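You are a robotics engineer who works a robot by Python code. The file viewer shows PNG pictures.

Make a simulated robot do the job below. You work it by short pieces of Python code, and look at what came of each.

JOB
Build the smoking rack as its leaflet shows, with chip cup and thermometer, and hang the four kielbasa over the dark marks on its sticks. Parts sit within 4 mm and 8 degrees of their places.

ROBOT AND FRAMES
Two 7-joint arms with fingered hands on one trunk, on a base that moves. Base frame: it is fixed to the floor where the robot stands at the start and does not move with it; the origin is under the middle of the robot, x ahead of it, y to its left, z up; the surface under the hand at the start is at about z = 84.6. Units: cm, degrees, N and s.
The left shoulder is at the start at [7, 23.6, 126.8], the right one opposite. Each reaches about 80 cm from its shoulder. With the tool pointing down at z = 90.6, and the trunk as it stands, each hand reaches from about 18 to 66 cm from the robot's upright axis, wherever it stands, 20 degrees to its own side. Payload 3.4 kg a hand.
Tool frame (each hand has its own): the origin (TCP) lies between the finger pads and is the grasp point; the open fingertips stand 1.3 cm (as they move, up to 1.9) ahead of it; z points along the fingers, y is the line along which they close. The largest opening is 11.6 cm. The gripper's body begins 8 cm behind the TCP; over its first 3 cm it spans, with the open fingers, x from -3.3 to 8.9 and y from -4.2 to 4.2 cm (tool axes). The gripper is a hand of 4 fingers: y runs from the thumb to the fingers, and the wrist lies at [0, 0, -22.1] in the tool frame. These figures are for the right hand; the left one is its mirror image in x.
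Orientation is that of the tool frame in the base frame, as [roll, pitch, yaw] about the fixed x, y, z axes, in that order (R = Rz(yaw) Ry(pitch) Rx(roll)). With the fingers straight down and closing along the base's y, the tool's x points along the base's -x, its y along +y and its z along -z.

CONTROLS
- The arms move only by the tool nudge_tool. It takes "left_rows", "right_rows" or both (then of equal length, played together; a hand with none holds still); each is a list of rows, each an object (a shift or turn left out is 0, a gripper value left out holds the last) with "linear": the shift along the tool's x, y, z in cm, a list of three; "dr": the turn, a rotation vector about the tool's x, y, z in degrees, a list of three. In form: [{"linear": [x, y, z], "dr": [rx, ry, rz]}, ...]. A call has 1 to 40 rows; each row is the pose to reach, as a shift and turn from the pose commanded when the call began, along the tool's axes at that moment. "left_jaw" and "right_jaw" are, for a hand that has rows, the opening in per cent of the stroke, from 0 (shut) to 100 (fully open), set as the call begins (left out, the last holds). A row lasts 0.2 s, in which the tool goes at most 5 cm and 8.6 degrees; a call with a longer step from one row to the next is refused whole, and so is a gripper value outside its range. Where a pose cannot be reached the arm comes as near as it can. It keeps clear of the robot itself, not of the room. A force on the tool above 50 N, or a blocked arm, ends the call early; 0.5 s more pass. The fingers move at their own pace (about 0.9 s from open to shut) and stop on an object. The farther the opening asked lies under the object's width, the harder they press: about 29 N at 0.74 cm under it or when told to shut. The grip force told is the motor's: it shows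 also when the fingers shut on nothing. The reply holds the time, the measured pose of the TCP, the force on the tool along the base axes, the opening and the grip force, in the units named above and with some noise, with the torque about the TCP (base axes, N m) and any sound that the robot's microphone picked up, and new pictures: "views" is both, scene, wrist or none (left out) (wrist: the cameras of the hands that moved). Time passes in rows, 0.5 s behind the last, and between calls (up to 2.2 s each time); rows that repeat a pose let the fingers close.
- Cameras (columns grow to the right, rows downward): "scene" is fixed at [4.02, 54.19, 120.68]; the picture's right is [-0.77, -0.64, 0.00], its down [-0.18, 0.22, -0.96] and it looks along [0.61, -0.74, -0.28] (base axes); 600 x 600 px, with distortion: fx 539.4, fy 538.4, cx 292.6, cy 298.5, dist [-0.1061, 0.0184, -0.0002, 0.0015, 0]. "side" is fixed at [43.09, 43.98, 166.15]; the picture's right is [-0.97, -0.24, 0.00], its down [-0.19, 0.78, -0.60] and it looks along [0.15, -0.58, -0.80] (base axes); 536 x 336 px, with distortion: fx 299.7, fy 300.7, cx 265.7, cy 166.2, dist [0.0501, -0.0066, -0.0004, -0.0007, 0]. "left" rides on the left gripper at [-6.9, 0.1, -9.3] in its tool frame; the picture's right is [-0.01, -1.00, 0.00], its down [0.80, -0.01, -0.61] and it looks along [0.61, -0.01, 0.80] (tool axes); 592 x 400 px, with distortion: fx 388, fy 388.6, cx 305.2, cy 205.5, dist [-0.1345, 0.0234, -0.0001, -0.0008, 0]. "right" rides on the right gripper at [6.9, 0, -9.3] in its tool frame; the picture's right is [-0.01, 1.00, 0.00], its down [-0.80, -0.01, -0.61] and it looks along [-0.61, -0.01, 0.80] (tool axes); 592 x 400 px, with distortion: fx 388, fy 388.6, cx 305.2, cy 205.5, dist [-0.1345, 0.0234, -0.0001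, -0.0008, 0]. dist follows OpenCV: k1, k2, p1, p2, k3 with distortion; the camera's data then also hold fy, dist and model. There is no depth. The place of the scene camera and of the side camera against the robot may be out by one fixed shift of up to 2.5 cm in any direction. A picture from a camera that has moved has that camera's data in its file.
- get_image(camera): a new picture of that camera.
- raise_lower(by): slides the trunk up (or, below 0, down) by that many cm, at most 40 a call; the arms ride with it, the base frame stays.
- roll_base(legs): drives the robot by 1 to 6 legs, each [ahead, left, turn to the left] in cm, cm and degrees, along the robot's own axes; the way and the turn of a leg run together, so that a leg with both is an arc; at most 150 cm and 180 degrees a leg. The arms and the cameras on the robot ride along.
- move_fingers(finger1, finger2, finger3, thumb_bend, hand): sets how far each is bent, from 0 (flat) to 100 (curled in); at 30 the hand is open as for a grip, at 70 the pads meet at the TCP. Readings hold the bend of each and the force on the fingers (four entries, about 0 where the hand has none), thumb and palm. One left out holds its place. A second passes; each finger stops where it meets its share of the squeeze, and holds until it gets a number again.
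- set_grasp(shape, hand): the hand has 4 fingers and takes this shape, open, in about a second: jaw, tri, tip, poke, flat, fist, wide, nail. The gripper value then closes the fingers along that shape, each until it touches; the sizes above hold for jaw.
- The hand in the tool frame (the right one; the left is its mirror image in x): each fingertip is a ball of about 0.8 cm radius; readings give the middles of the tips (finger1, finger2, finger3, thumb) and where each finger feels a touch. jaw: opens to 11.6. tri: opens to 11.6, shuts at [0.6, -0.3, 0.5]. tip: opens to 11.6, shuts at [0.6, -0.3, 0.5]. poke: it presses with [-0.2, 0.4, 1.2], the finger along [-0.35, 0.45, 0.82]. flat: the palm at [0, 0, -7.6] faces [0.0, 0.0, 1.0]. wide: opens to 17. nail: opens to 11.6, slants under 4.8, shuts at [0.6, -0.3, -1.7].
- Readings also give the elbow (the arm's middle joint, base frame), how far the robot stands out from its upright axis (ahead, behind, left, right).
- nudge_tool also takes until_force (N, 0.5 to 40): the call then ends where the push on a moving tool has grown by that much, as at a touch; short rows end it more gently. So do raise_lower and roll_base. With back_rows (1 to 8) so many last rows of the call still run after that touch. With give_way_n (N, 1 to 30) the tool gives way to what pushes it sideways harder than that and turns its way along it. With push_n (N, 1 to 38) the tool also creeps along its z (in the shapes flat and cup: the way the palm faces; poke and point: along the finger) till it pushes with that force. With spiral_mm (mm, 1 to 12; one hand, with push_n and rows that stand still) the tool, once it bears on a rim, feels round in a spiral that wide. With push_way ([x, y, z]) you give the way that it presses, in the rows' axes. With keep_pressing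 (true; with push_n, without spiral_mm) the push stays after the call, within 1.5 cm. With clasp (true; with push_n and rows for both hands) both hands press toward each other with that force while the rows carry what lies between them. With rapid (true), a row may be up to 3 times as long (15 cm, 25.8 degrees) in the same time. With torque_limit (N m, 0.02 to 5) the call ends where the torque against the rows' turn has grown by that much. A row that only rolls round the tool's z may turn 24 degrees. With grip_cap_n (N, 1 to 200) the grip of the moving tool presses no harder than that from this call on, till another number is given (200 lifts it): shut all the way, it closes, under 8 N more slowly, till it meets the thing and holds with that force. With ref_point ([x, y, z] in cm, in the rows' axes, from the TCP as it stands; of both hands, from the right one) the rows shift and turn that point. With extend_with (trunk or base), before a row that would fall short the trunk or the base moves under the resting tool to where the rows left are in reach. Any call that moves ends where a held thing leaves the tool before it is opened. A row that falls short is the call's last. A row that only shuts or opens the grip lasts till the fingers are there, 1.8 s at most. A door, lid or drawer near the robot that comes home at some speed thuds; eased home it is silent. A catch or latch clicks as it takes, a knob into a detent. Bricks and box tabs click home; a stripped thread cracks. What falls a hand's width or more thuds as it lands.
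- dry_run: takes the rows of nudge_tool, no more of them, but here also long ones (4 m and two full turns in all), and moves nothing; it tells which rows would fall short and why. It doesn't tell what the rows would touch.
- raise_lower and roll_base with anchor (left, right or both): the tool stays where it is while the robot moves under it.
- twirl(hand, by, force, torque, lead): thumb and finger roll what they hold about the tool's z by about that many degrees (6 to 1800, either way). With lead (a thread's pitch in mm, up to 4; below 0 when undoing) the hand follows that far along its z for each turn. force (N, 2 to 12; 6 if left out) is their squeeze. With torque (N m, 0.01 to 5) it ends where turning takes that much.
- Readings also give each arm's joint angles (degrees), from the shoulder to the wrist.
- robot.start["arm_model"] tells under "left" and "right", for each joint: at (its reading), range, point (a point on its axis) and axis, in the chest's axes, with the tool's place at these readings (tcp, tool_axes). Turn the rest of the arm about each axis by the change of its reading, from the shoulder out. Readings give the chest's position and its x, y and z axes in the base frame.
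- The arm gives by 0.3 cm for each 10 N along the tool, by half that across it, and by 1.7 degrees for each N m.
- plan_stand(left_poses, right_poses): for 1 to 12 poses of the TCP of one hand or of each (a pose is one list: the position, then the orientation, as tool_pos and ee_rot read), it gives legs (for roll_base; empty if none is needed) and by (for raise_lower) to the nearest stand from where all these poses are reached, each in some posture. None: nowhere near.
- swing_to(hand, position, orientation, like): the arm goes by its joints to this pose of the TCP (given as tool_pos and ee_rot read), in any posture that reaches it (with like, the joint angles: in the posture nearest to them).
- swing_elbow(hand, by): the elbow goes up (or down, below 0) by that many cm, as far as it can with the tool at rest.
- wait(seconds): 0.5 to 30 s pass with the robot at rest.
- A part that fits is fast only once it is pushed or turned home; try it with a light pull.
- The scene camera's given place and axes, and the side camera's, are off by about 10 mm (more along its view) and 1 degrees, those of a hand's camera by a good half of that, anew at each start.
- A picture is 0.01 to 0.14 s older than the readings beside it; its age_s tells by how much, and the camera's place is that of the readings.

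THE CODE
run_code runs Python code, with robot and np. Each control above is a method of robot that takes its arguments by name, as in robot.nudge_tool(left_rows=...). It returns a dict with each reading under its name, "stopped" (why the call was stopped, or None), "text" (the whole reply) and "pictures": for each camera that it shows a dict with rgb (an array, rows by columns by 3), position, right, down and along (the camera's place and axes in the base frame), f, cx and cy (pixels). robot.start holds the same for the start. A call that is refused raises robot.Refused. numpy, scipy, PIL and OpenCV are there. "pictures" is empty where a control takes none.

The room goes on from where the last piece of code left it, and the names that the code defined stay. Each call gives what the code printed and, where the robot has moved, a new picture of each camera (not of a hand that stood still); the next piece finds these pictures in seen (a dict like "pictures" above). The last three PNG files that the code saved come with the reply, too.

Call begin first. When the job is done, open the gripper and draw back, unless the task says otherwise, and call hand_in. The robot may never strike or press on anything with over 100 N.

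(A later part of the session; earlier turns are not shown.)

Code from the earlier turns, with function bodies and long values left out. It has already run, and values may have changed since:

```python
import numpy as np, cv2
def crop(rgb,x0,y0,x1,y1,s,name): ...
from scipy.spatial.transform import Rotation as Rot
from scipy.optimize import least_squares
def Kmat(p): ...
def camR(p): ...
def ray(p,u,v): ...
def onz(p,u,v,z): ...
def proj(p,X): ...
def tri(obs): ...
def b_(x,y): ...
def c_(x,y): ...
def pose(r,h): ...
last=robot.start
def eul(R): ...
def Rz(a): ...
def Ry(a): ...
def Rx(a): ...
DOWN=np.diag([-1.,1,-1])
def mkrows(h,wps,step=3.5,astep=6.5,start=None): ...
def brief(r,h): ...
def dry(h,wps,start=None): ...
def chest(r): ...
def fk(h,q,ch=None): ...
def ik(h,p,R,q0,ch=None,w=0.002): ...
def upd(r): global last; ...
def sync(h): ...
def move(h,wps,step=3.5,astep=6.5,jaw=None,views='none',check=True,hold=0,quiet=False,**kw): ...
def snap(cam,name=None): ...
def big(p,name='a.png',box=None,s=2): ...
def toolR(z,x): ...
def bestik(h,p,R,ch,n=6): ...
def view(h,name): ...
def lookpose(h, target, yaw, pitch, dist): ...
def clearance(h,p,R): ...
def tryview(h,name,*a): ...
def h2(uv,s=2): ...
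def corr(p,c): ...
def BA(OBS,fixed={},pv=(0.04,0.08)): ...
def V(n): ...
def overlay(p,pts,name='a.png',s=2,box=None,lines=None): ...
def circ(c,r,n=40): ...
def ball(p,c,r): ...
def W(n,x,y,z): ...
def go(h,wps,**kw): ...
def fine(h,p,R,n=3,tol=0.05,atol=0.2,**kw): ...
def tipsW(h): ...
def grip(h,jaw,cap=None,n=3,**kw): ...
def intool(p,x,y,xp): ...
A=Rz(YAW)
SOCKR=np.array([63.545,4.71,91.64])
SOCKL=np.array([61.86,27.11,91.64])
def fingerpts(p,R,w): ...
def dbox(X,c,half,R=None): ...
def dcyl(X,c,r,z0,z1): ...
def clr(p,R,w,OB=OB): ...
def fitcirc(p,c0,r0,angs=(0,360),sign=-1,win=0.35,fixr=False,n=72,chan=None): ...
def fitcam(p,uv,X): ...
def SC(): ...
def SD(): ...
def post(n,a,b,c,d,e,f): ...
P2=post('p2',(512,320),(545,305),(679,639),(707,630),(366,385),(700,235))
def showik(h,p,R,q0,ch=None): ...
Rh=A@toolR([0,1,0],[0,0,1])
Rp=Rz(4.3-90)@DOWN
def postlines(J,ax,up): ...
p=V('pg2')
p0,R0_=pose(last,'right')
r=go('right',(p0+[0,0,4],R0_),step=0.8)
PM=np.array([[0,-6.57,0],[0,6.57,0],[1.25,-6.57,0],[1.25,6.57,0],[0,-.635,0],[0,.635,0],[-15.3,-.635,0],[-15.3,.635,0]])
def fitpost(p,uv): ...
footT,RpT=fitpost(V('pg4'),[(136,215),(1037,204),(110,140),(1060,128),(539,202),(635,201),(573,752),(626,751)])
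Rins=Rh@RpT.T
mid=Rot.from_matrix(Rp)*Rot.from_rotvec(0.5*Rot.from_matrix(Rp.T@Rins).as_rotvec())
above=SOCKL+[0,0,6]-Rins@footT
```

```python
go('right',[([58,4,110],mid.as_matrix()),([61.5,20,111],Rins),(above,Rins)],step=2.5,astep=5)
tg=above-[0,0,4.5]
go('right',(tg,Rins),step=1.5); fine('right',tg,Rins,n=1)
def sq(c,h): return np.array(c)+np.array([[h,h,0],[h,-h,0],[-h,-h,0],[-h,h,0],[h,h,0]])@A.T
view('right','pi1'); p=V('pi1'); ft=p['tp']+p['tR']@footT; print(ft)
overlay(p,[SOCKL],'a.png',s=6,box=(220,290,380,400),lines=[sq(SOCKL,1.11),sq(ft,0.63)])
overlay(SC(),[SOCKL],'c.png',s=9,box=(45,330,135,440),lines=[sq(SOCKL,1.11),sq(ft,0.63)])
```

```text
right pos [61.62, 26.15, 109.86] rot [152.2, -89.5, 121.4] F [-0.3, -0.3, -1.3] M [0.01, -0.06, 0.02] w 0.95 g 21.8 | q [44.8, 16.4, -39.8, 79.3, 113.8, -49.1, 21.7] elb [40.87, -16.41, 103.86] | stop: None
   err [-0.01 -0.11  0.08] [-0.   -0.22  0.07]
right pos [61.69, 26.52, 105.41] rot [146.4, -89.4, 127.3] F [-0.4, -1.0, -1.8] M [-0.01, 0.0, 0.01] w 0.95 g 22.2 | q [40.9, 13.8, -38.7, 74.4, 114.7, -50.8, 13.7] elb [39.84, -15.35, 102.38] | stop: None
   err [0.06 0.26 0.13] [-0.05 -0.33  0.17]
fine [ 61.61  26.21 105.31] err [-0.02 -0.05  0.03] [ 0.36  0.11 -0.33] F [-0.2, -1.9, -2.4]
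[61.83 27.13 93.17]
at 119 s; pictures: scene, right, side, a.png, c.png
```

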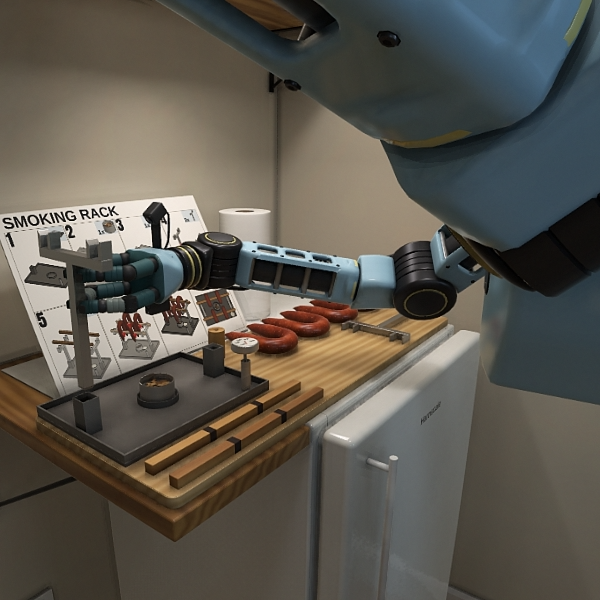

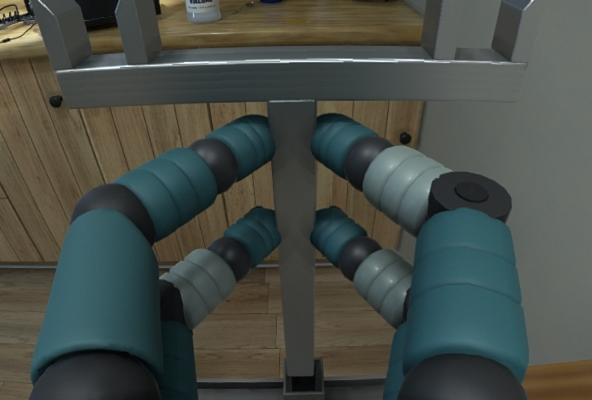

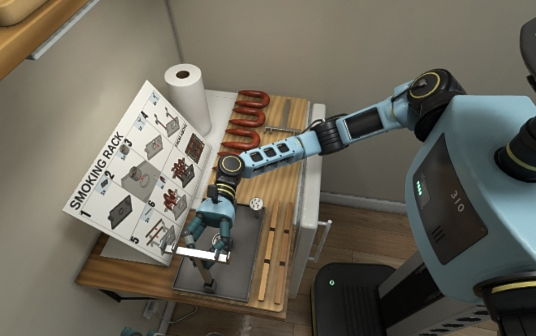

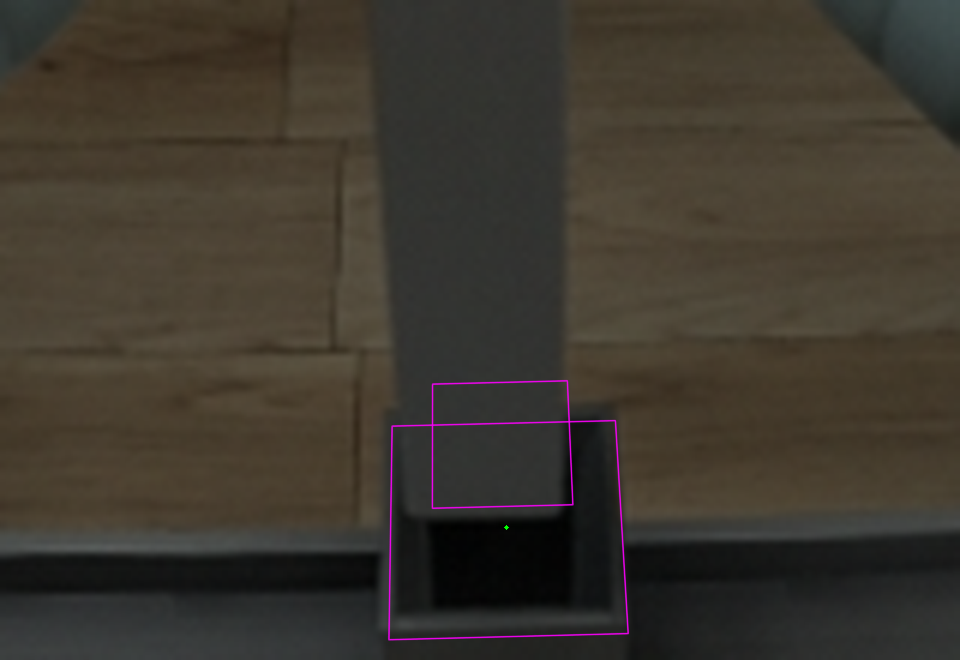

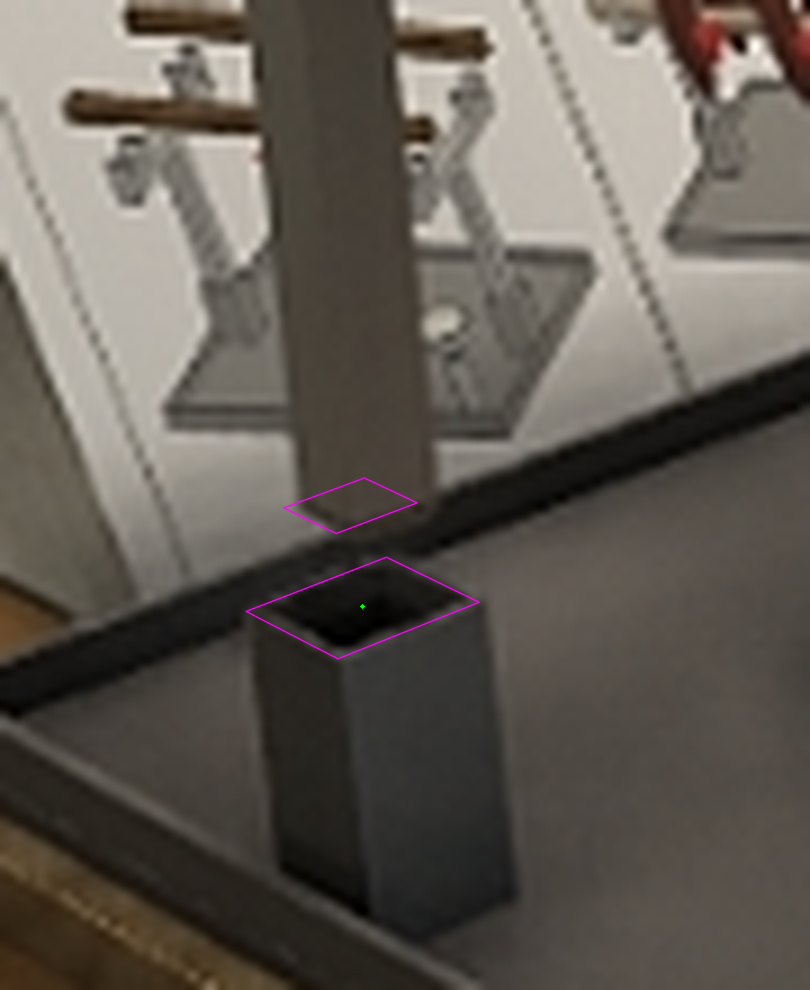

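```python
p0,R0_=pose(last,'right')
r=upd(robot.raise_lower(by=4,anchor='right')); brief(r,'right'); print(r['chest position'])
r=upd(robot.swing_elbow(hand='right',by=5)); brief(r,'right')
tg2=p0+[0.17,0.15,-0.6]
fine('right',tg2,Rins,n=2)
def chk(S,name,box):
    view('right',name); p=V(name); ft=p['tp']+p['tR']@footT; print(ft)
    q=dict(p); q['rgb']=np.clip(p['rgb']*2.0,0,255).astype(np.uint8)
    overlay(q,[S],'a.png',s=6,box=(220,290,380,400),lines=[sq(S,1.11),sq(ft,0.63)])
    q=SC(); q['rgb']=np.clip(q['rgb']*1.6,0,255).astype(np.uint8)
    overlay(q,[S],'c.png',s=9,box=box,lines=[sq(S,1.11),sq(ft,0.63)])
chk(SOCKL,'pi2',(45,350,135,440))
```

```text
right pos [61.65, 26.21, 105.27] rot [-135.7, -89.8, 48.8] F [-0.5, -0.3, -1.6] M [-0.02, 0.0, 0.01] w 0.94 g 21.5 | q [38.2, 12.9, -39.2, 69.7, 118.3, -51.4, 5.8] elb [38.73, -15.09, 105.33] | stop: None
[8.51, 6.99, 125.27]
right pos [61.7, 26.29, 105.19] rot [-109.5, -89.9, 22.4] F [0.3, -0.2, -1.1] M [0.01, 0.01, -0.02] w 0.94 g 22.1 | q [51.8, 22.8, -65.9, 69.3, 152.2, -40.8, -9.4] elb [42.5, -18.32, 109.9] | stop: None
fine [ 61.7   26.46 104.55] err [-0.08  0.1  -0.16] [ 0.32  0.04 -0.23] F [0.6, 0.4, -1.6]
[61.93 27.38 92.41]
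at 123 s; pictures: scene, right, left, side, a.png, c.png
```

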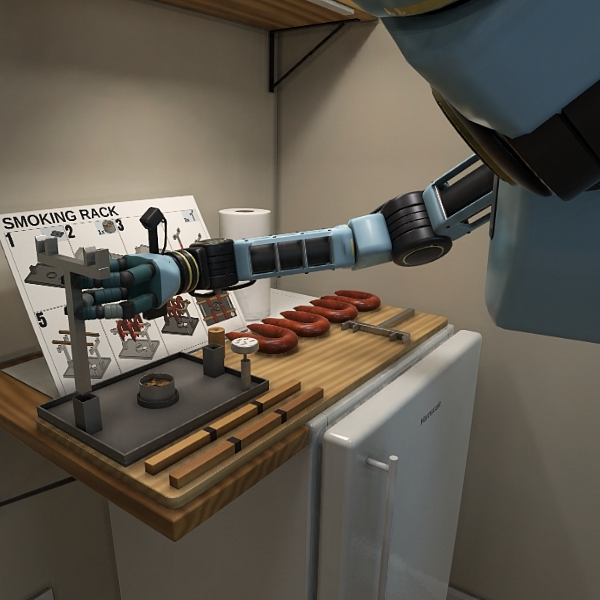

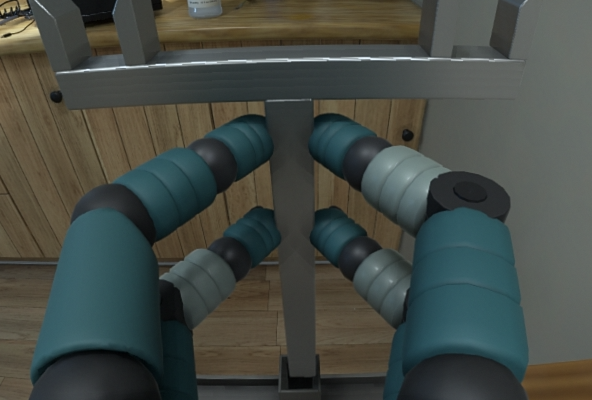

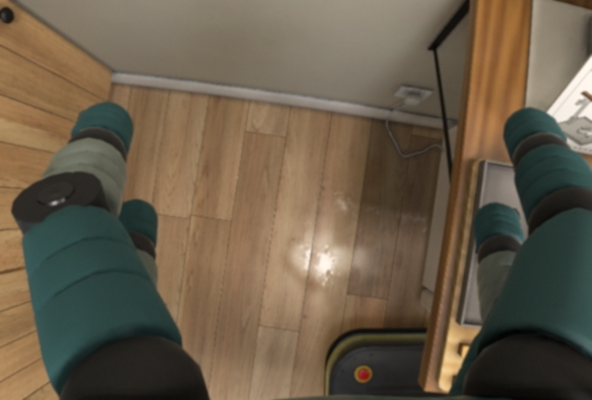

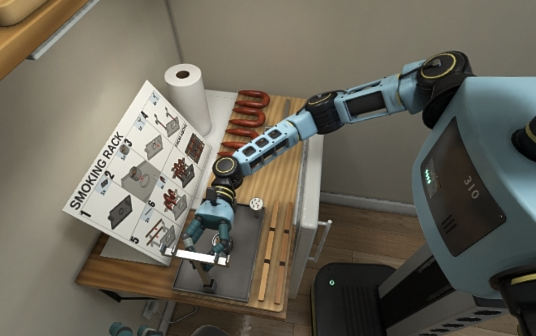

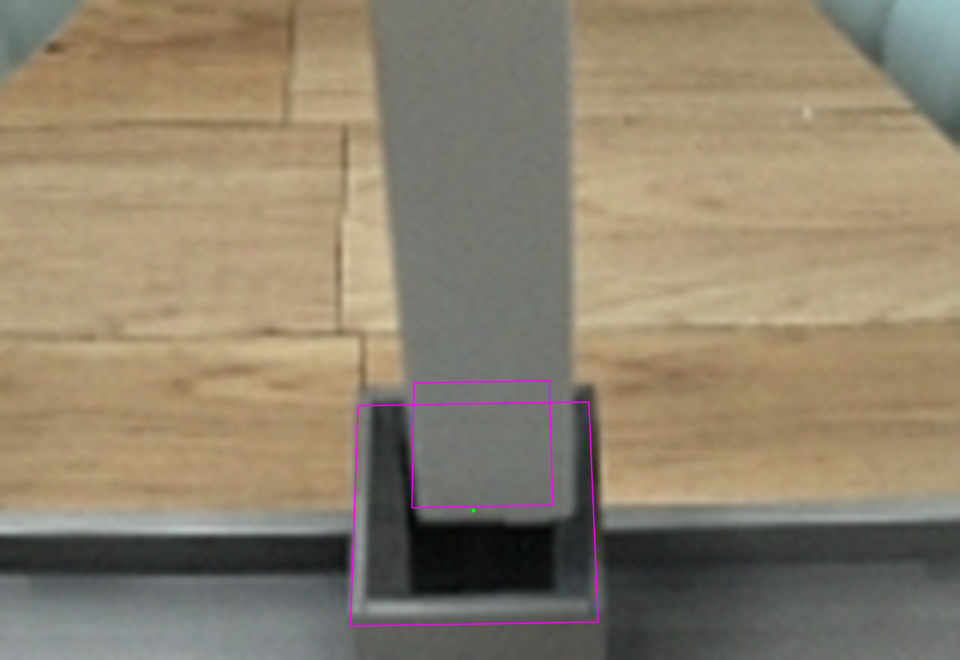

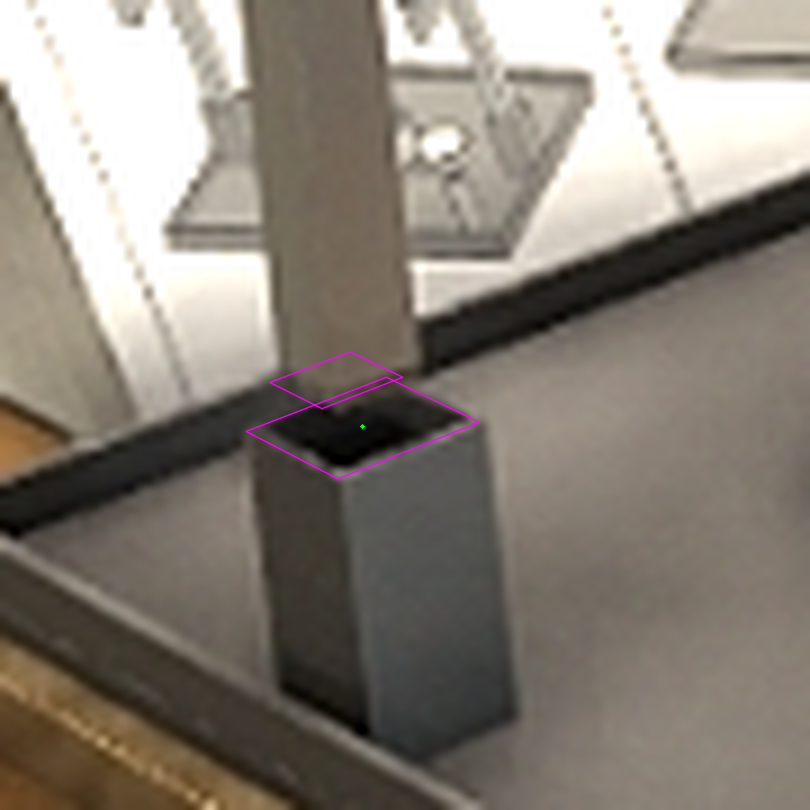

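```python
p0,R0_=pose(last,'right')
t=p0+[-0.1,0,0]
r=go('right',[(t-[0,0,0.4],R0_),(t-[0,0,3],R0_)],step=0.25,until_force=5)
big(SC(),'c.png',s=4,box=(40,230,300,440))
```

```text
right pos [61.75, 26.41, 101.55] rot [-150.3, -89.8, 63.7] F [-0.3, 1.2, -2.4] M [0.0, 0.02, -0.02] w 0.94 g 21.3 | q [43.9, 15.7, -53.6, 61.7, 137.9, -48.2, -8.0] elb [40.43, -16.02, 107.43] | stop: None
   err [ 0.15 -0.05  0.  ] [-0.08  0.08  0.1 ]
at 126 s; pictures: scene, right, side, c.png
```

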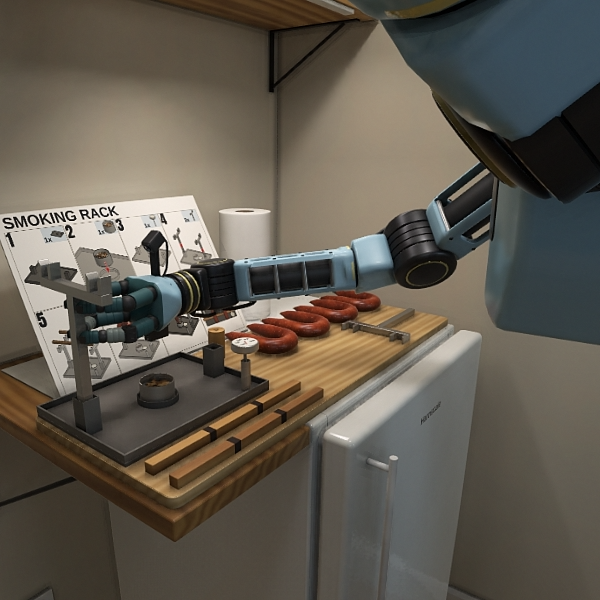

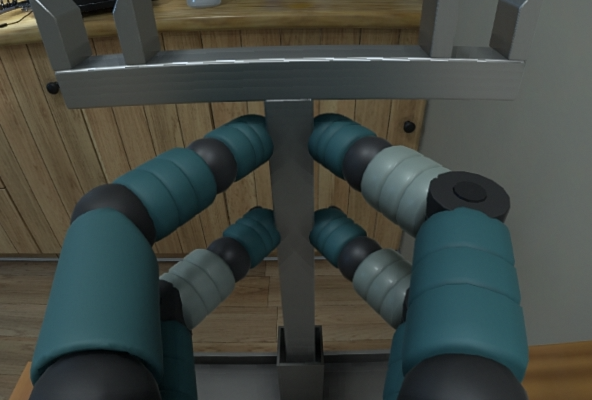

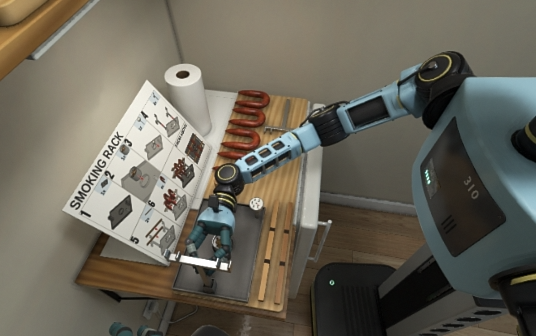

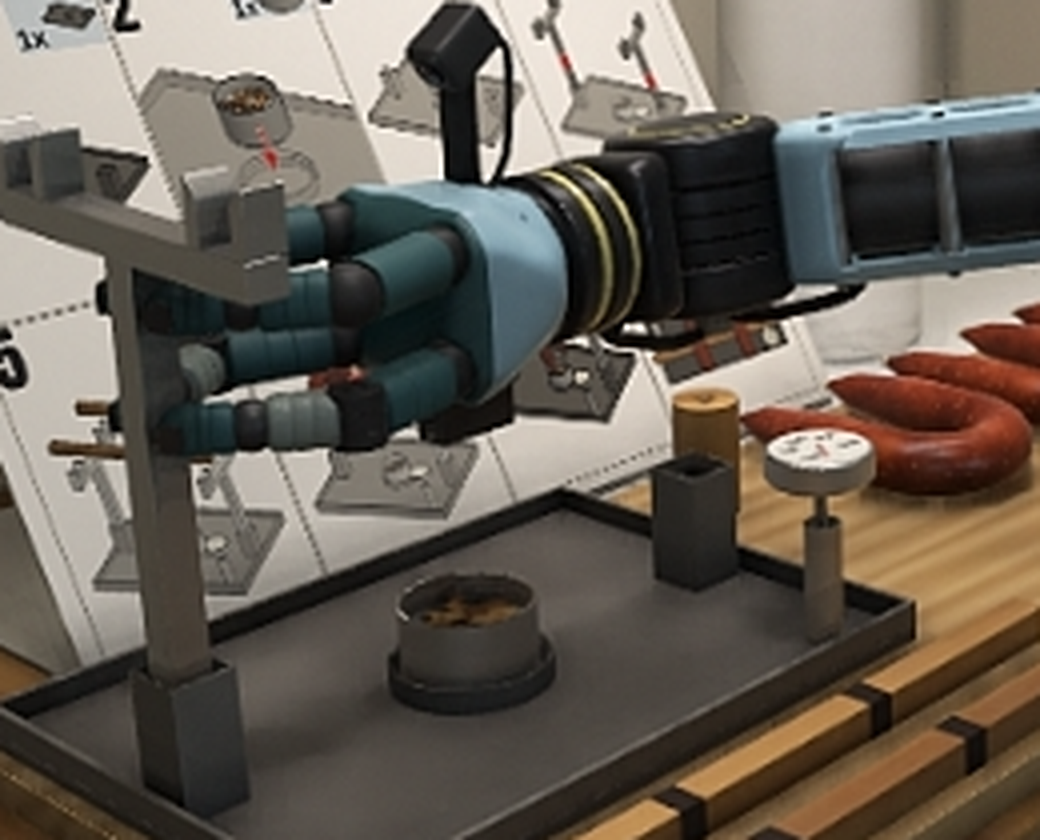

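```python
p0,R0_=pose(last,'right')
r=go('right',[(p0+[-0.05,0,-3.2],R0_)],step=0.2,until_force=6)
r=upd(robot.wait(seconds=0.5)); brief(r,'right')
p0,R0_=pose(last,'right'); print('foot',p0+R0_@footT)
big(SC(),'c.png',s=4,box=(40,230,300,440))
```

```text
right pos [61.69, 26.55, 99.42] rot [-153.9, -89.8, 67.4] F [0.4, -0.4, 1.2] M [0.02, 0.02, 0.0] w 0.95 g 22.4 | q [42.6, 13.4, -52.3, 56.9, 137.7, -50.7, -11.7] elb [39.68, -15.09, 106.39] | stop: stopped in row 14 (right hand): the force on the tool changed by as much as was asked; the commanded pose now lies on the row's line, as far along as the tool got
   err [-0.01  0.14  1.07] [-0.01 -0.01  0.1 ]
right pos [61.66, 26.53, 99.42] rot [-164.2, -89.8, 77.8] F [0.3, 0.0, 1.4] M [-0.01, 0.02, 0.02] w 0.95 g 21.5 | q [42.6, 13.4, -52.2, 56.9, 137.7, -50.7, -11.8] elb [39.68, -15.09, 106.39] | stop: None
foot [61.88 27.43 87.28]
at 130 s; pictures: scene, right, side, c.png
```

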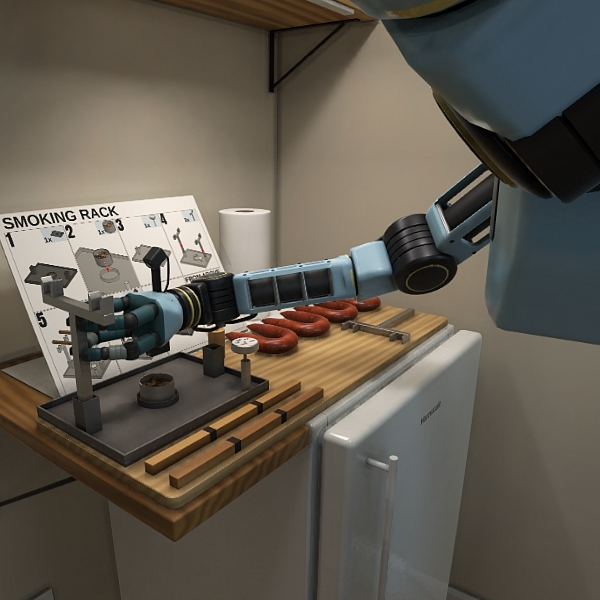

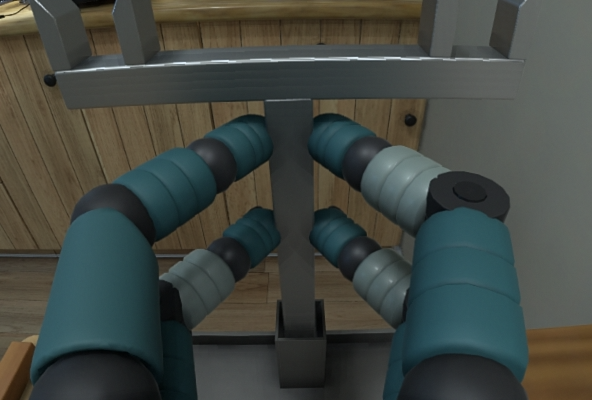

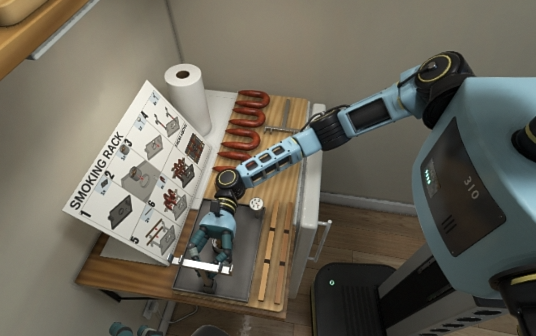

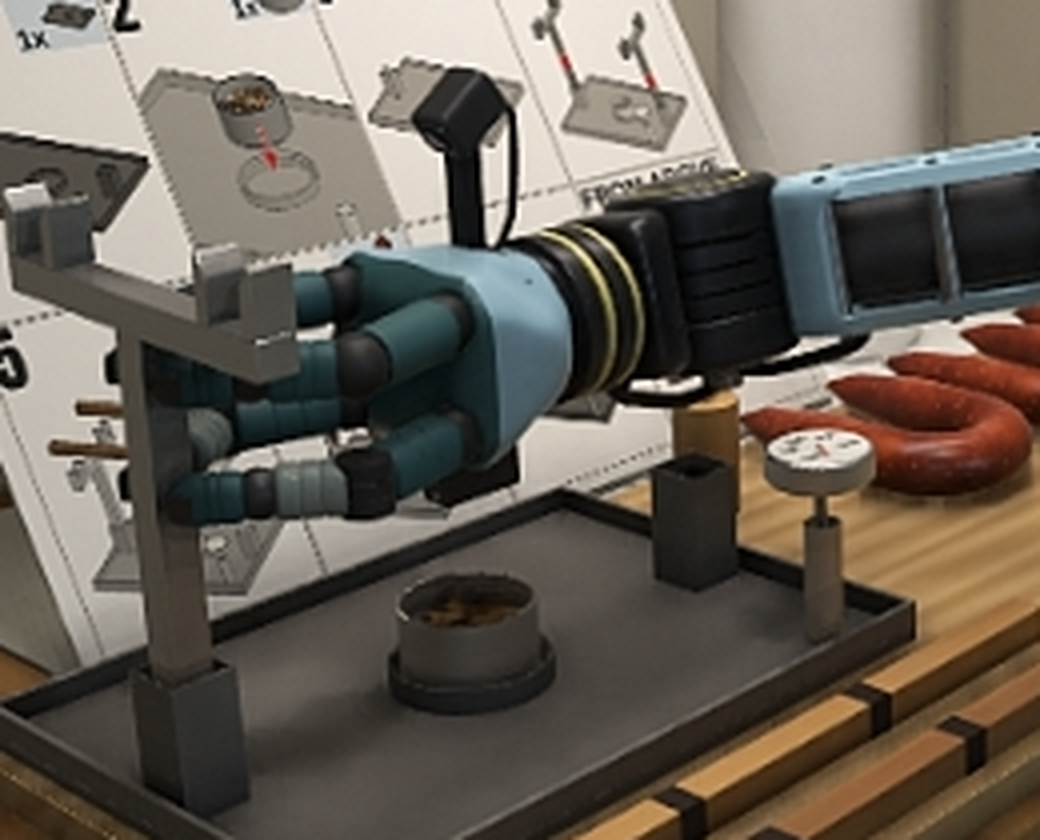

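```python
grip('right',35,n=3)
p0,R0_=pose(last,'right')
b=p0-R0_[:,2]*4+[0,0,0.2]
go('right',[(b,R0_),(b-R0_[:,2]*3+[0,0,10],R0_)],step=1.5)
view('right','po1')
J,Ft,ax=P2; Rp=Rz(4.0-90)@DOWN; g=J-3.3*ax
go('right',[([58,2,110],mid.as_matrix()),([55,-14,104],Rp)],step=3,astep=6)
print(clearance('right',[g[0],g[1],88],Rp))
go('right',[([g[0],g[1],97],Rp),([g[0],g[1],91],Rp)],step=2.5); fine('right',np.array([g[0],g[1],91]),Rp,n=1)
view('right','pg5'); overlay(V('pg5'),[],lines=postlines(J,ax,np.array([0,0,1.]))[:1])
```

```text
right pos [61.66, 26.53, 99.4] rot [-160.3, -89.8, 73.7] F [0.0, 0.5, -0.9] M [0.0, -0.01, 0.02] w 4.07 g 0.0 | q [42.6, 13.4, -52.3, 56.9, 137.7, -50.6, -11.7] elb [39.68, -15.09, 106.39] | stop: None
   fingers [0.1, 0.0, 0.0, 0.1, 0.0, 0.1] tips [[1.85, 2.79, 0.48], [-1.93, 2.75, 0.43], [-1.82, -2.75, 0.47], [1.79, -2.87, 0.54]]
right pos [61.99, 19.42, 109.75] rot [133.2, -89.6, 140.1] F [0.7, -0.1, 0.6] M [-0.02, 0.02, 0.01] w 4.07 g 0.1 | q [44.9, 31.9, -50.2, 81.8, 137.3, -46.8, 5.8] elb [40.51, -23.25, 109.67] | stop: None
   err [-0.09 -0.12  0.13] [-0.06 -0.36 -0.1 ]
right pos [54.86, -13.99, 103.83] rot [-179.9, -0.3, 93.9] F [0.5, -0.7, -0.4] M [-0.01, 0.0, 0.03] w 4.07 g 0.1 | q [75.1, 73.2, -72.2, 118.0, 88.0, -94.8, 51.9] elb [34.9, -37.53, 123.48] | stop: None
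   err [-0.14  0.01 -0.17] [ 0.29  0.12 -0.1 ]
(np.float64(15.7), 'wall')
right pos [56.14, -34.12, 91.23] rot [-179.8, 0.2, 93.9] F [0.0, -0.1, 0.6] M [-0.05, 0.01, -0.03] w 4.07 g 0.1 | q [58.5, 89.4, -79.2, 97.1, 86.8, -69.8, 16.1] elb [28.35, -41.08, 124.17] | stop: None
   err [ 0.26 -0.04  0.23] [-0.21  0.19 -0.1 ]
fine [ 55.81 -34.04  90.96] err [-0.07  0.04 -0.04] [ 0.01 -0.1  -0.1 ] F [-0.3, 0.0, -0.6]
at 143 s; pictures: scene, right, side, a.png
```

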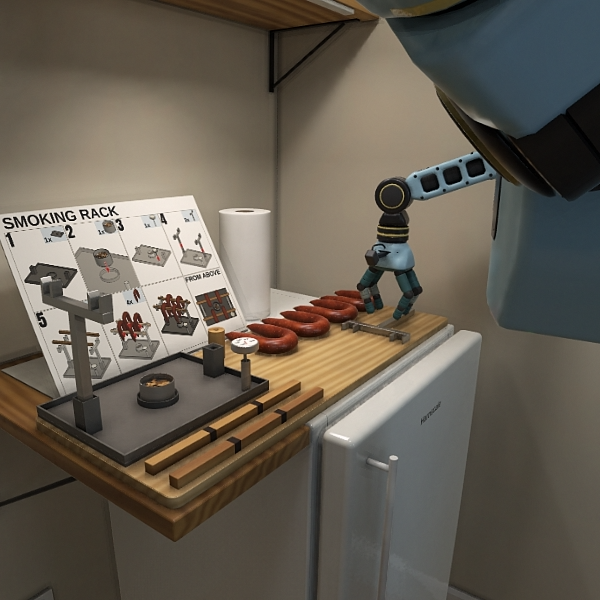

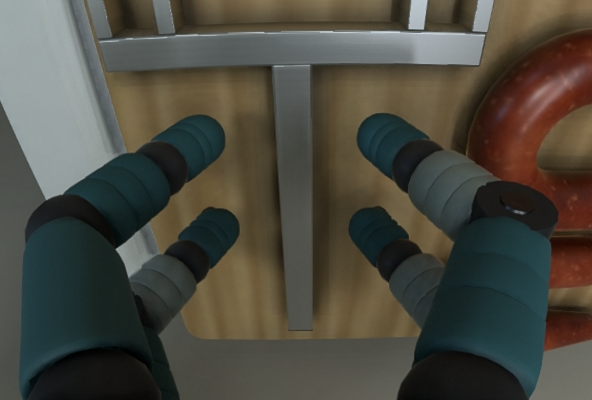

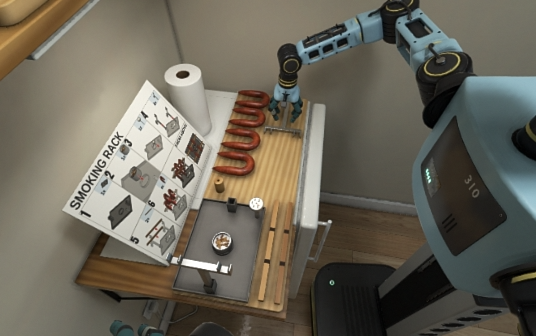

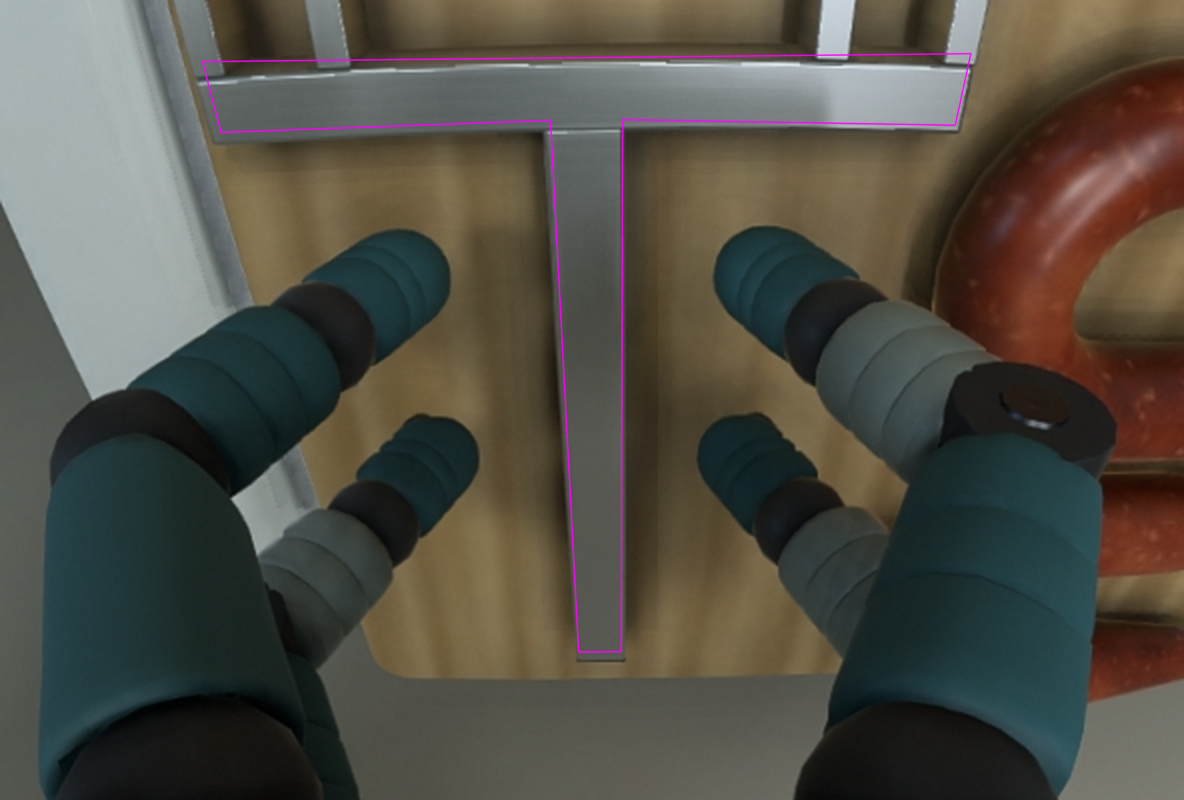

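```python
Rp=Rz(4.1-90)@DOWN
tg=np.array([g[0]-0.05,g[1],87.2])
r=go('right',(tg+[0,0,1.5],Rp),step=1,jaw=25)
r=go('right',(tg,Rp),step=0.15,until_force=3.5)
assert r['stopped'] and r['right_tool_pos'][2]<88.3
grip('right',15,n=3)
p0,R0_=pose(last,'right')
r=go('right',(p0-[0,0,0.6],Rp),step=0.1,until_force=4)
grip('right',0,cap=22,n=4)
p0,R0_=pose(last,'right')
r=go('right',(p0+[0,0,4],R0_),step=0.8); print(r['right_finger forces'],r['right_fingertips'])
view('right','pg6'); big(V('pg6'))
```

```text
right pos [55.63, -34.17, 88.83] rot [-180.0, -0.1, 94.4] F [-0.5, 0.6, 1.0] M [-0.02, 0.02, 0.04] w 2.89 g 0.0 | q [56.2, 88.4, -80.7, 95.9, 86.3, -65.5, 15.7] elb [28.68, -40.71, 123.97] | stop: None
   err [-0.2  -0.09  0.13] [0.1  0.01 0.3 ]
right pos [55.89, -34.08, 88.02] rot [-180.0, -0.1, 94.4] F [0.4, 0.0, -0.2] M [0.01, 0.0, -0.02] w 2.97 g 0.1 | q [55.4, 87.3, -81.0, 94.6, 86.1, -64.5, 15.4] elb [28.66, -40.58, 123.48] | stop: stopped in row 8 (right hand): the force on the tool changed by as much as was asked; the commanded pose now lies on the row's line, as far along as the tool got
   err [ 0.06 -0.    0.82] [0.1  0.01 0.3 ]
right pos [55.85, -34.09, 88.03] rot [-180.0, -0.1, 94.4] F [1.0, -0.6, 2.2] M [0.04, 0.04, 0.01] w 1.67 g 0.1 | q [55.4, 87.3, -81.0, 94.5, 86.2, -64.4, 15.3] elb [28.66, -40.58, 123.48] | stop: stopped in row 3 (right hand): the held thing left the tool; the commanded pose is now the measured one
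   fingers [0.1, 0.0, 0.1, 0.0, 2.0, 0.0] tips [[1.92, 1.67, 0.43], [-1.9, 1.6, 0.42], [-1.86, -1.64, 0.44], [1.79, -1.59, 0.45]]
right pos [55.75, -34.09, 87.83] rot [-180.0, 0.0, 94.4] F [-0.9, 0.5, -0.3] M [-0.05, 0.0, -0.01] w 1.77 g 9.8 | q [55.3, 87.3, -81.0, 94.6, 86.1, -64.4, 15.4] elb [28.66, -40.58, 123.48] | stop: stopped in row 4 (right hand): the force on the tool changed by as much as was asked; the commanded pose now lies on the row's line, as far along as the tool got
   err [-0.1  0.   0.4] [-0.   0.   0.3]
right pos [55.76, -34.1, 87.83] rot [-180.0, 0.0, 94.4] F [0.3, -0.3, -0.4] M [-0.08, -0.02, 0.02] w 1.72 g 22.3 | q [55.2, 87.3, -81.0, 94.6, 86.0, -64.3, 15.4] elb [28.66, -40.58, 123.48] | stop: None
   fingers [17.1, 17.0, 18.0, 0.0, 16.7, 0.0] tips [[1.81, 1.06, 0.31], [-1.88, 1.14, 0.36], [-1.93, -1.21, 0.3], [1.8, -1.3, 0.26]]
right pos [55.83, -34.19, 91.88] rot [179.9, -0.1, 94.4] F [0.4, 0.3, -2.5] M [-0.02, 0.02, 0.04] w 1.72 g 21.9 | q [57.7, 90.6, -77.6, 98.1, 87.4, -70.0, 15.3] elb [27.98, -41.23, 124.53] | stop: None
   err [ 0.07 -0.09  0.05] [ 0.11 -0.09 -0.  ]
[17.2, 17.2, 17.6, 0.1, 16.8, 0.0] [[1.81, 1.06, 0.31], [-1.88, 1.14, 0.36], [-1.93, -1.21, 0.3], [1.8, -1.3, 0.26]]
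at 152 s; pictures: scene, right, side, a.png
```

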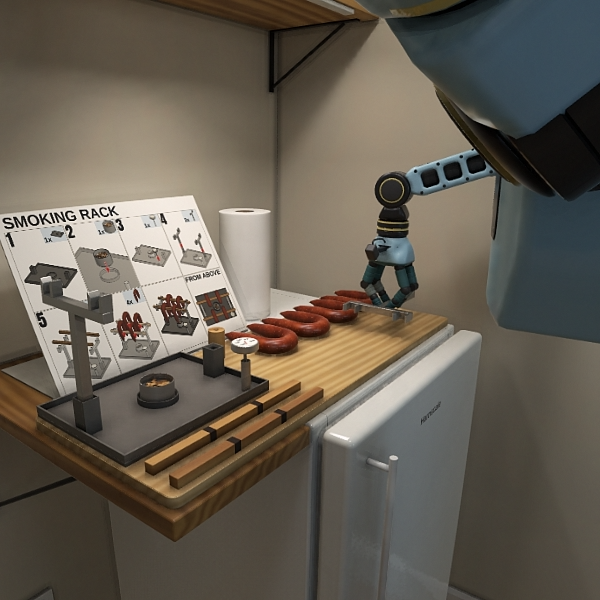

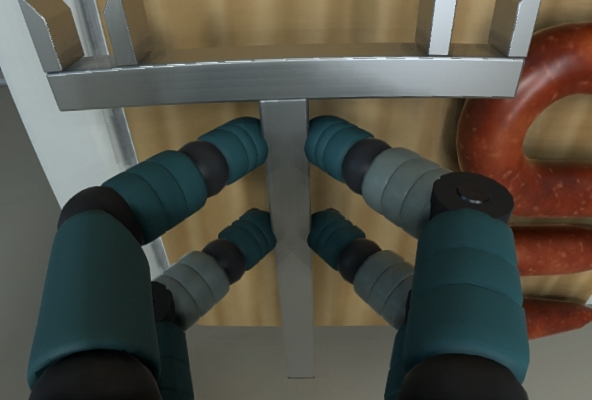

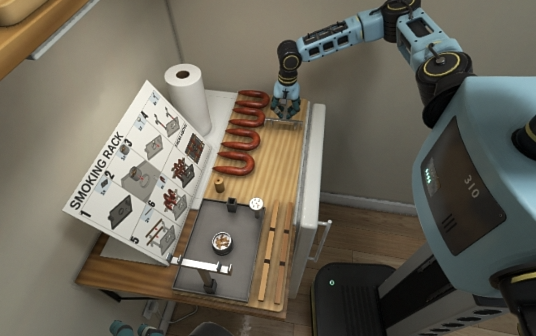

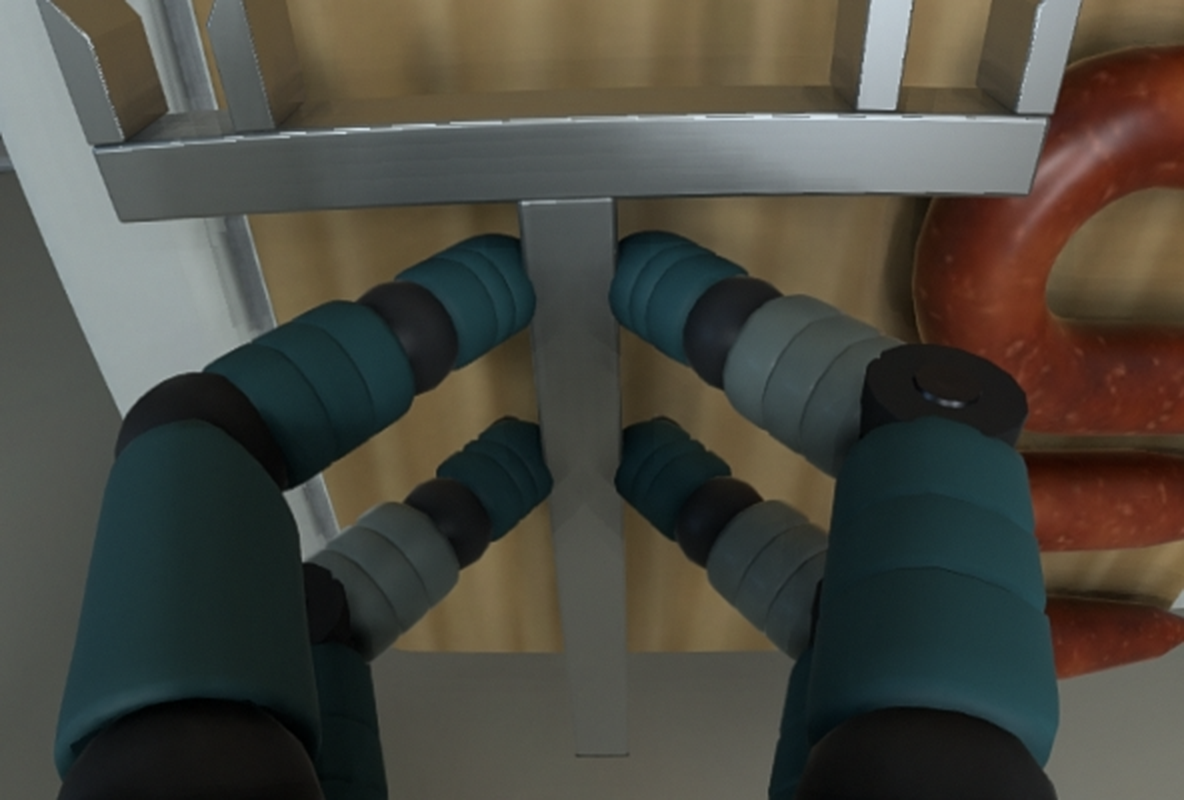

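```python
footT,RpT=fitpost(V('pg6'),[(121,222),(1030,194),(93,147),(1049,117),(520,201),(615,198),(576,755),(629,754)]); print(footT)
Rins=Rh@RpT.T
mid=Rot.from_matrix(Rp)*Rot.from_rotvec(0.5*Rot.from_matrix(Rp.T@Rins).as_rotvec())
above=SOCKR+[0,0,6]-Rins@footT; print(above)
go('right',([57,-22,104],Rp),step=2.5)
go('right',[([60,-8,110],mid.as_matrix()),([63.5,1,111],Rins),(above,Rins)],step=2.5,astep=5)
tg=above+[0,0.15,-4.7]
go('right',(tg,Rins),step=1.5); fine('right',tg,Rins,n=1)
chk(SOCKR,'pi3',(170,300,260,390))
```

```text
post in tool [ 3.28  0.04 -0.07  0.3   0.38 -1.16] res 2.59426367144809
[-12.17   0.35   0.66]
[ 63.48   4.13 109.81]
right pos [56.92, -22.03, 104.01] rot [179.7, 0.1, 93.9] F [-0.7, 0.7, -0.5] M [-0.04, 0.02, -0.02] w 1.72 g 22.4 | q [68.2, 81.4, -64.9, 111.1, 88.1, -94.3, 36.7] elb [31.76, -39.77, 124.05] | stop: None
   err [-0.08 -0.03  0.01] [-0.08 -0.31 -0.2 ]
right pos [63.44, 4.29, 109.68] rot [-102.4, -88.2, 16.4] F [0.6, 0.4, -2.0] M [-0.03, 0.01, 0.0] w 1.72 g 21.5 | q [36.0, 46.8, -36.7, 81.4, 144.2, -65.1, 4.0] elb [36.86, -30.56, 110.61] | stop: None
   err [-0.04  0.16 -0.13] [-0.05  0.59  0.  ]
right pos [63.49, 4.2, 105.23] rot [-116.3, -89.1, 30.3] F [0.0, 0.1, -0.7] M [0.0, 0.03, 0.03] w 1.72 g 22.0 | q [33.5, 43.2, -36.7, 75.1, 142.9, -68.1, -2.7] elb [36.97, -29.34, 109.09] | stop: None
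   err [ 0.01 -0.08  0.12] [ 0.01 -0.36  0.01]
fine [ 63.56   4.28 105.12] err [0.08 0.   0.01] [ 0.01 -0.36  0.11] F [1.0, 0.4, -0.8]
[63.7   4.86 92.95]
at 161 s; pictures: scene, right, side, a.png, c.png
```

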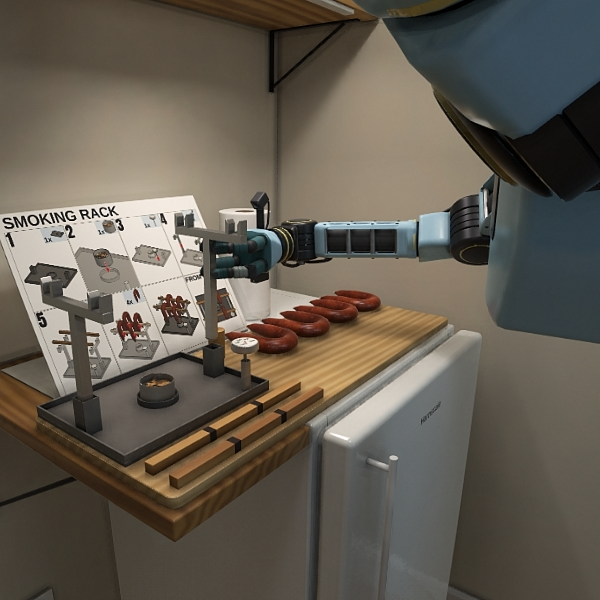

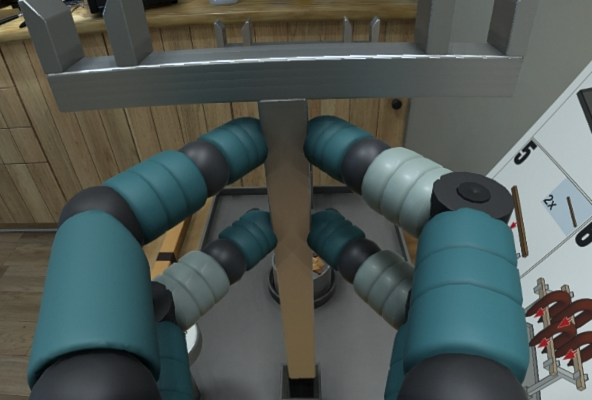

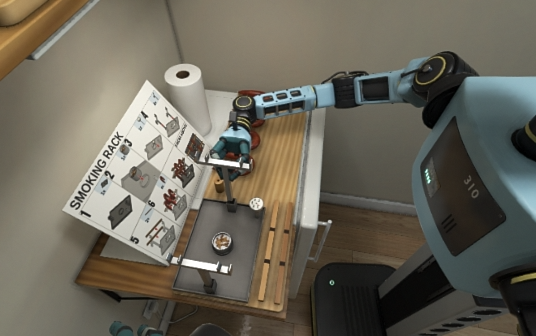

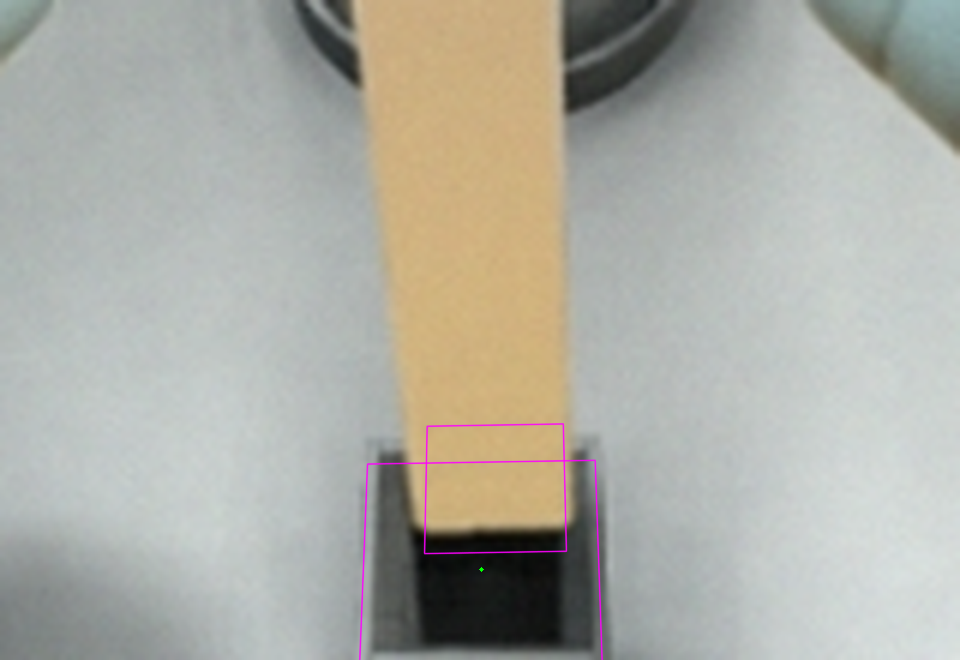

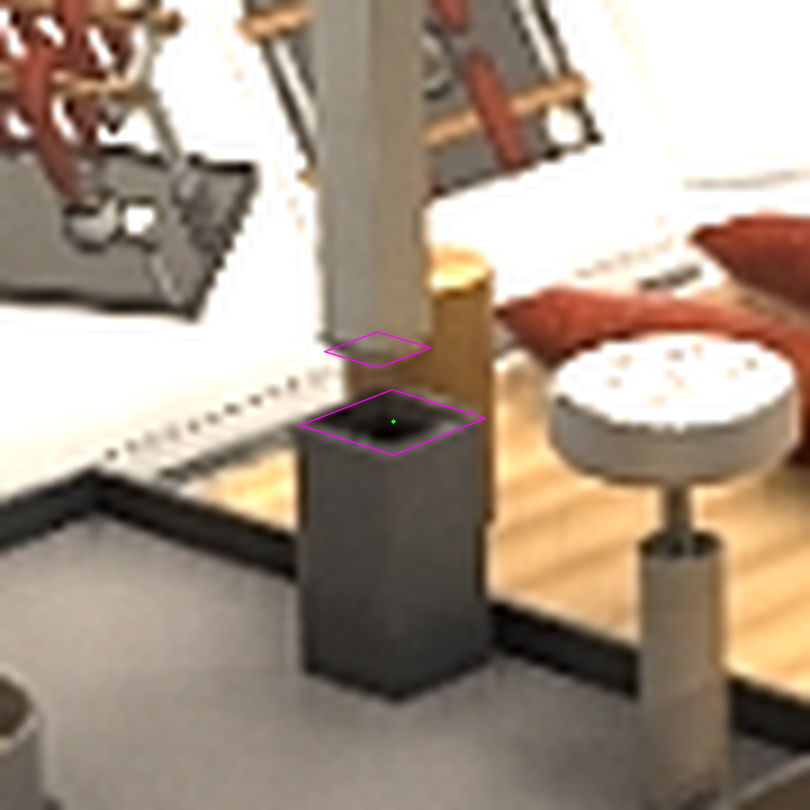

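```python
p0,R0_=pose(last,'right')
t=p0+[-0.05,-0.22,0]
r=go('right',[(t-[0,0,0.5],R0_),(t-[0,0,3.5],R0_)],step=0.25,until_force=5)
if not r['stopped']:
    p0,R0_=pose(last,'right')
    r=go('right',[(p0+[0,0,-3.2],R0_)],step=0.2,until_force=6)
r=upd(robot.wait(seconds=0.5)); brief(r,'right')
p0,R0_=pose(last,'right'); print('foot',p0+R0_@footT)
big(SC(),'c.png',s=4,box=(40,230,300,440))
```

```text
right pos [63.39, 4.32, 101.64] rot [-110.6, -88.7, 24.6] F [0.8, 1.5, -0.9] M [0.12, -0.03, 0.04] w 1.69 g 21.8 | q [32.2, 39.9, -36.9, 69.0, 142.0, -70.8, -7.2] elb [36.47, -27.88, 107.51] | stop: None
   err [-0.12  0.26  0.02] [-0.09  0.4  -0.1 ]
right pos [63.52, 4.08, 99.33] rot [-110.9, -88.5, 25.0] F [-0.6, 1.4, 2.1] M [0.12, 0.02, -0.02] w 1.69 g 22.7 | q [32.1, 37.4, -37.0, 64.3, 141.0, -72.7, -10.0] elb [36.81, -27.03, 107.3] | stop: stopped in row 15 (right hand): the force on the tool changed by as much as was asked; the commanded pose now lies on the row's line, as far along as the tool got
   err [ 0.13 -0.24  0.89] [-0.09  0.18  0.1 ]
right pos [63.49, 4.08, 99.34] rot [-111.4, -88.6, 25.5] F [-0.1, 1.4, 0.5] M [0.12, 0.05, 0.02] w 1.69 g 22.0 | q [32.1, 37.4, -37.0, 64.2, 141.0, -72.7, -10.1] elb [36.81, -27.03, 107.3] | stop: None
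foot [63.53  4.63 87.16]
at 169 s; pictures: scene, right, side, c.png
```

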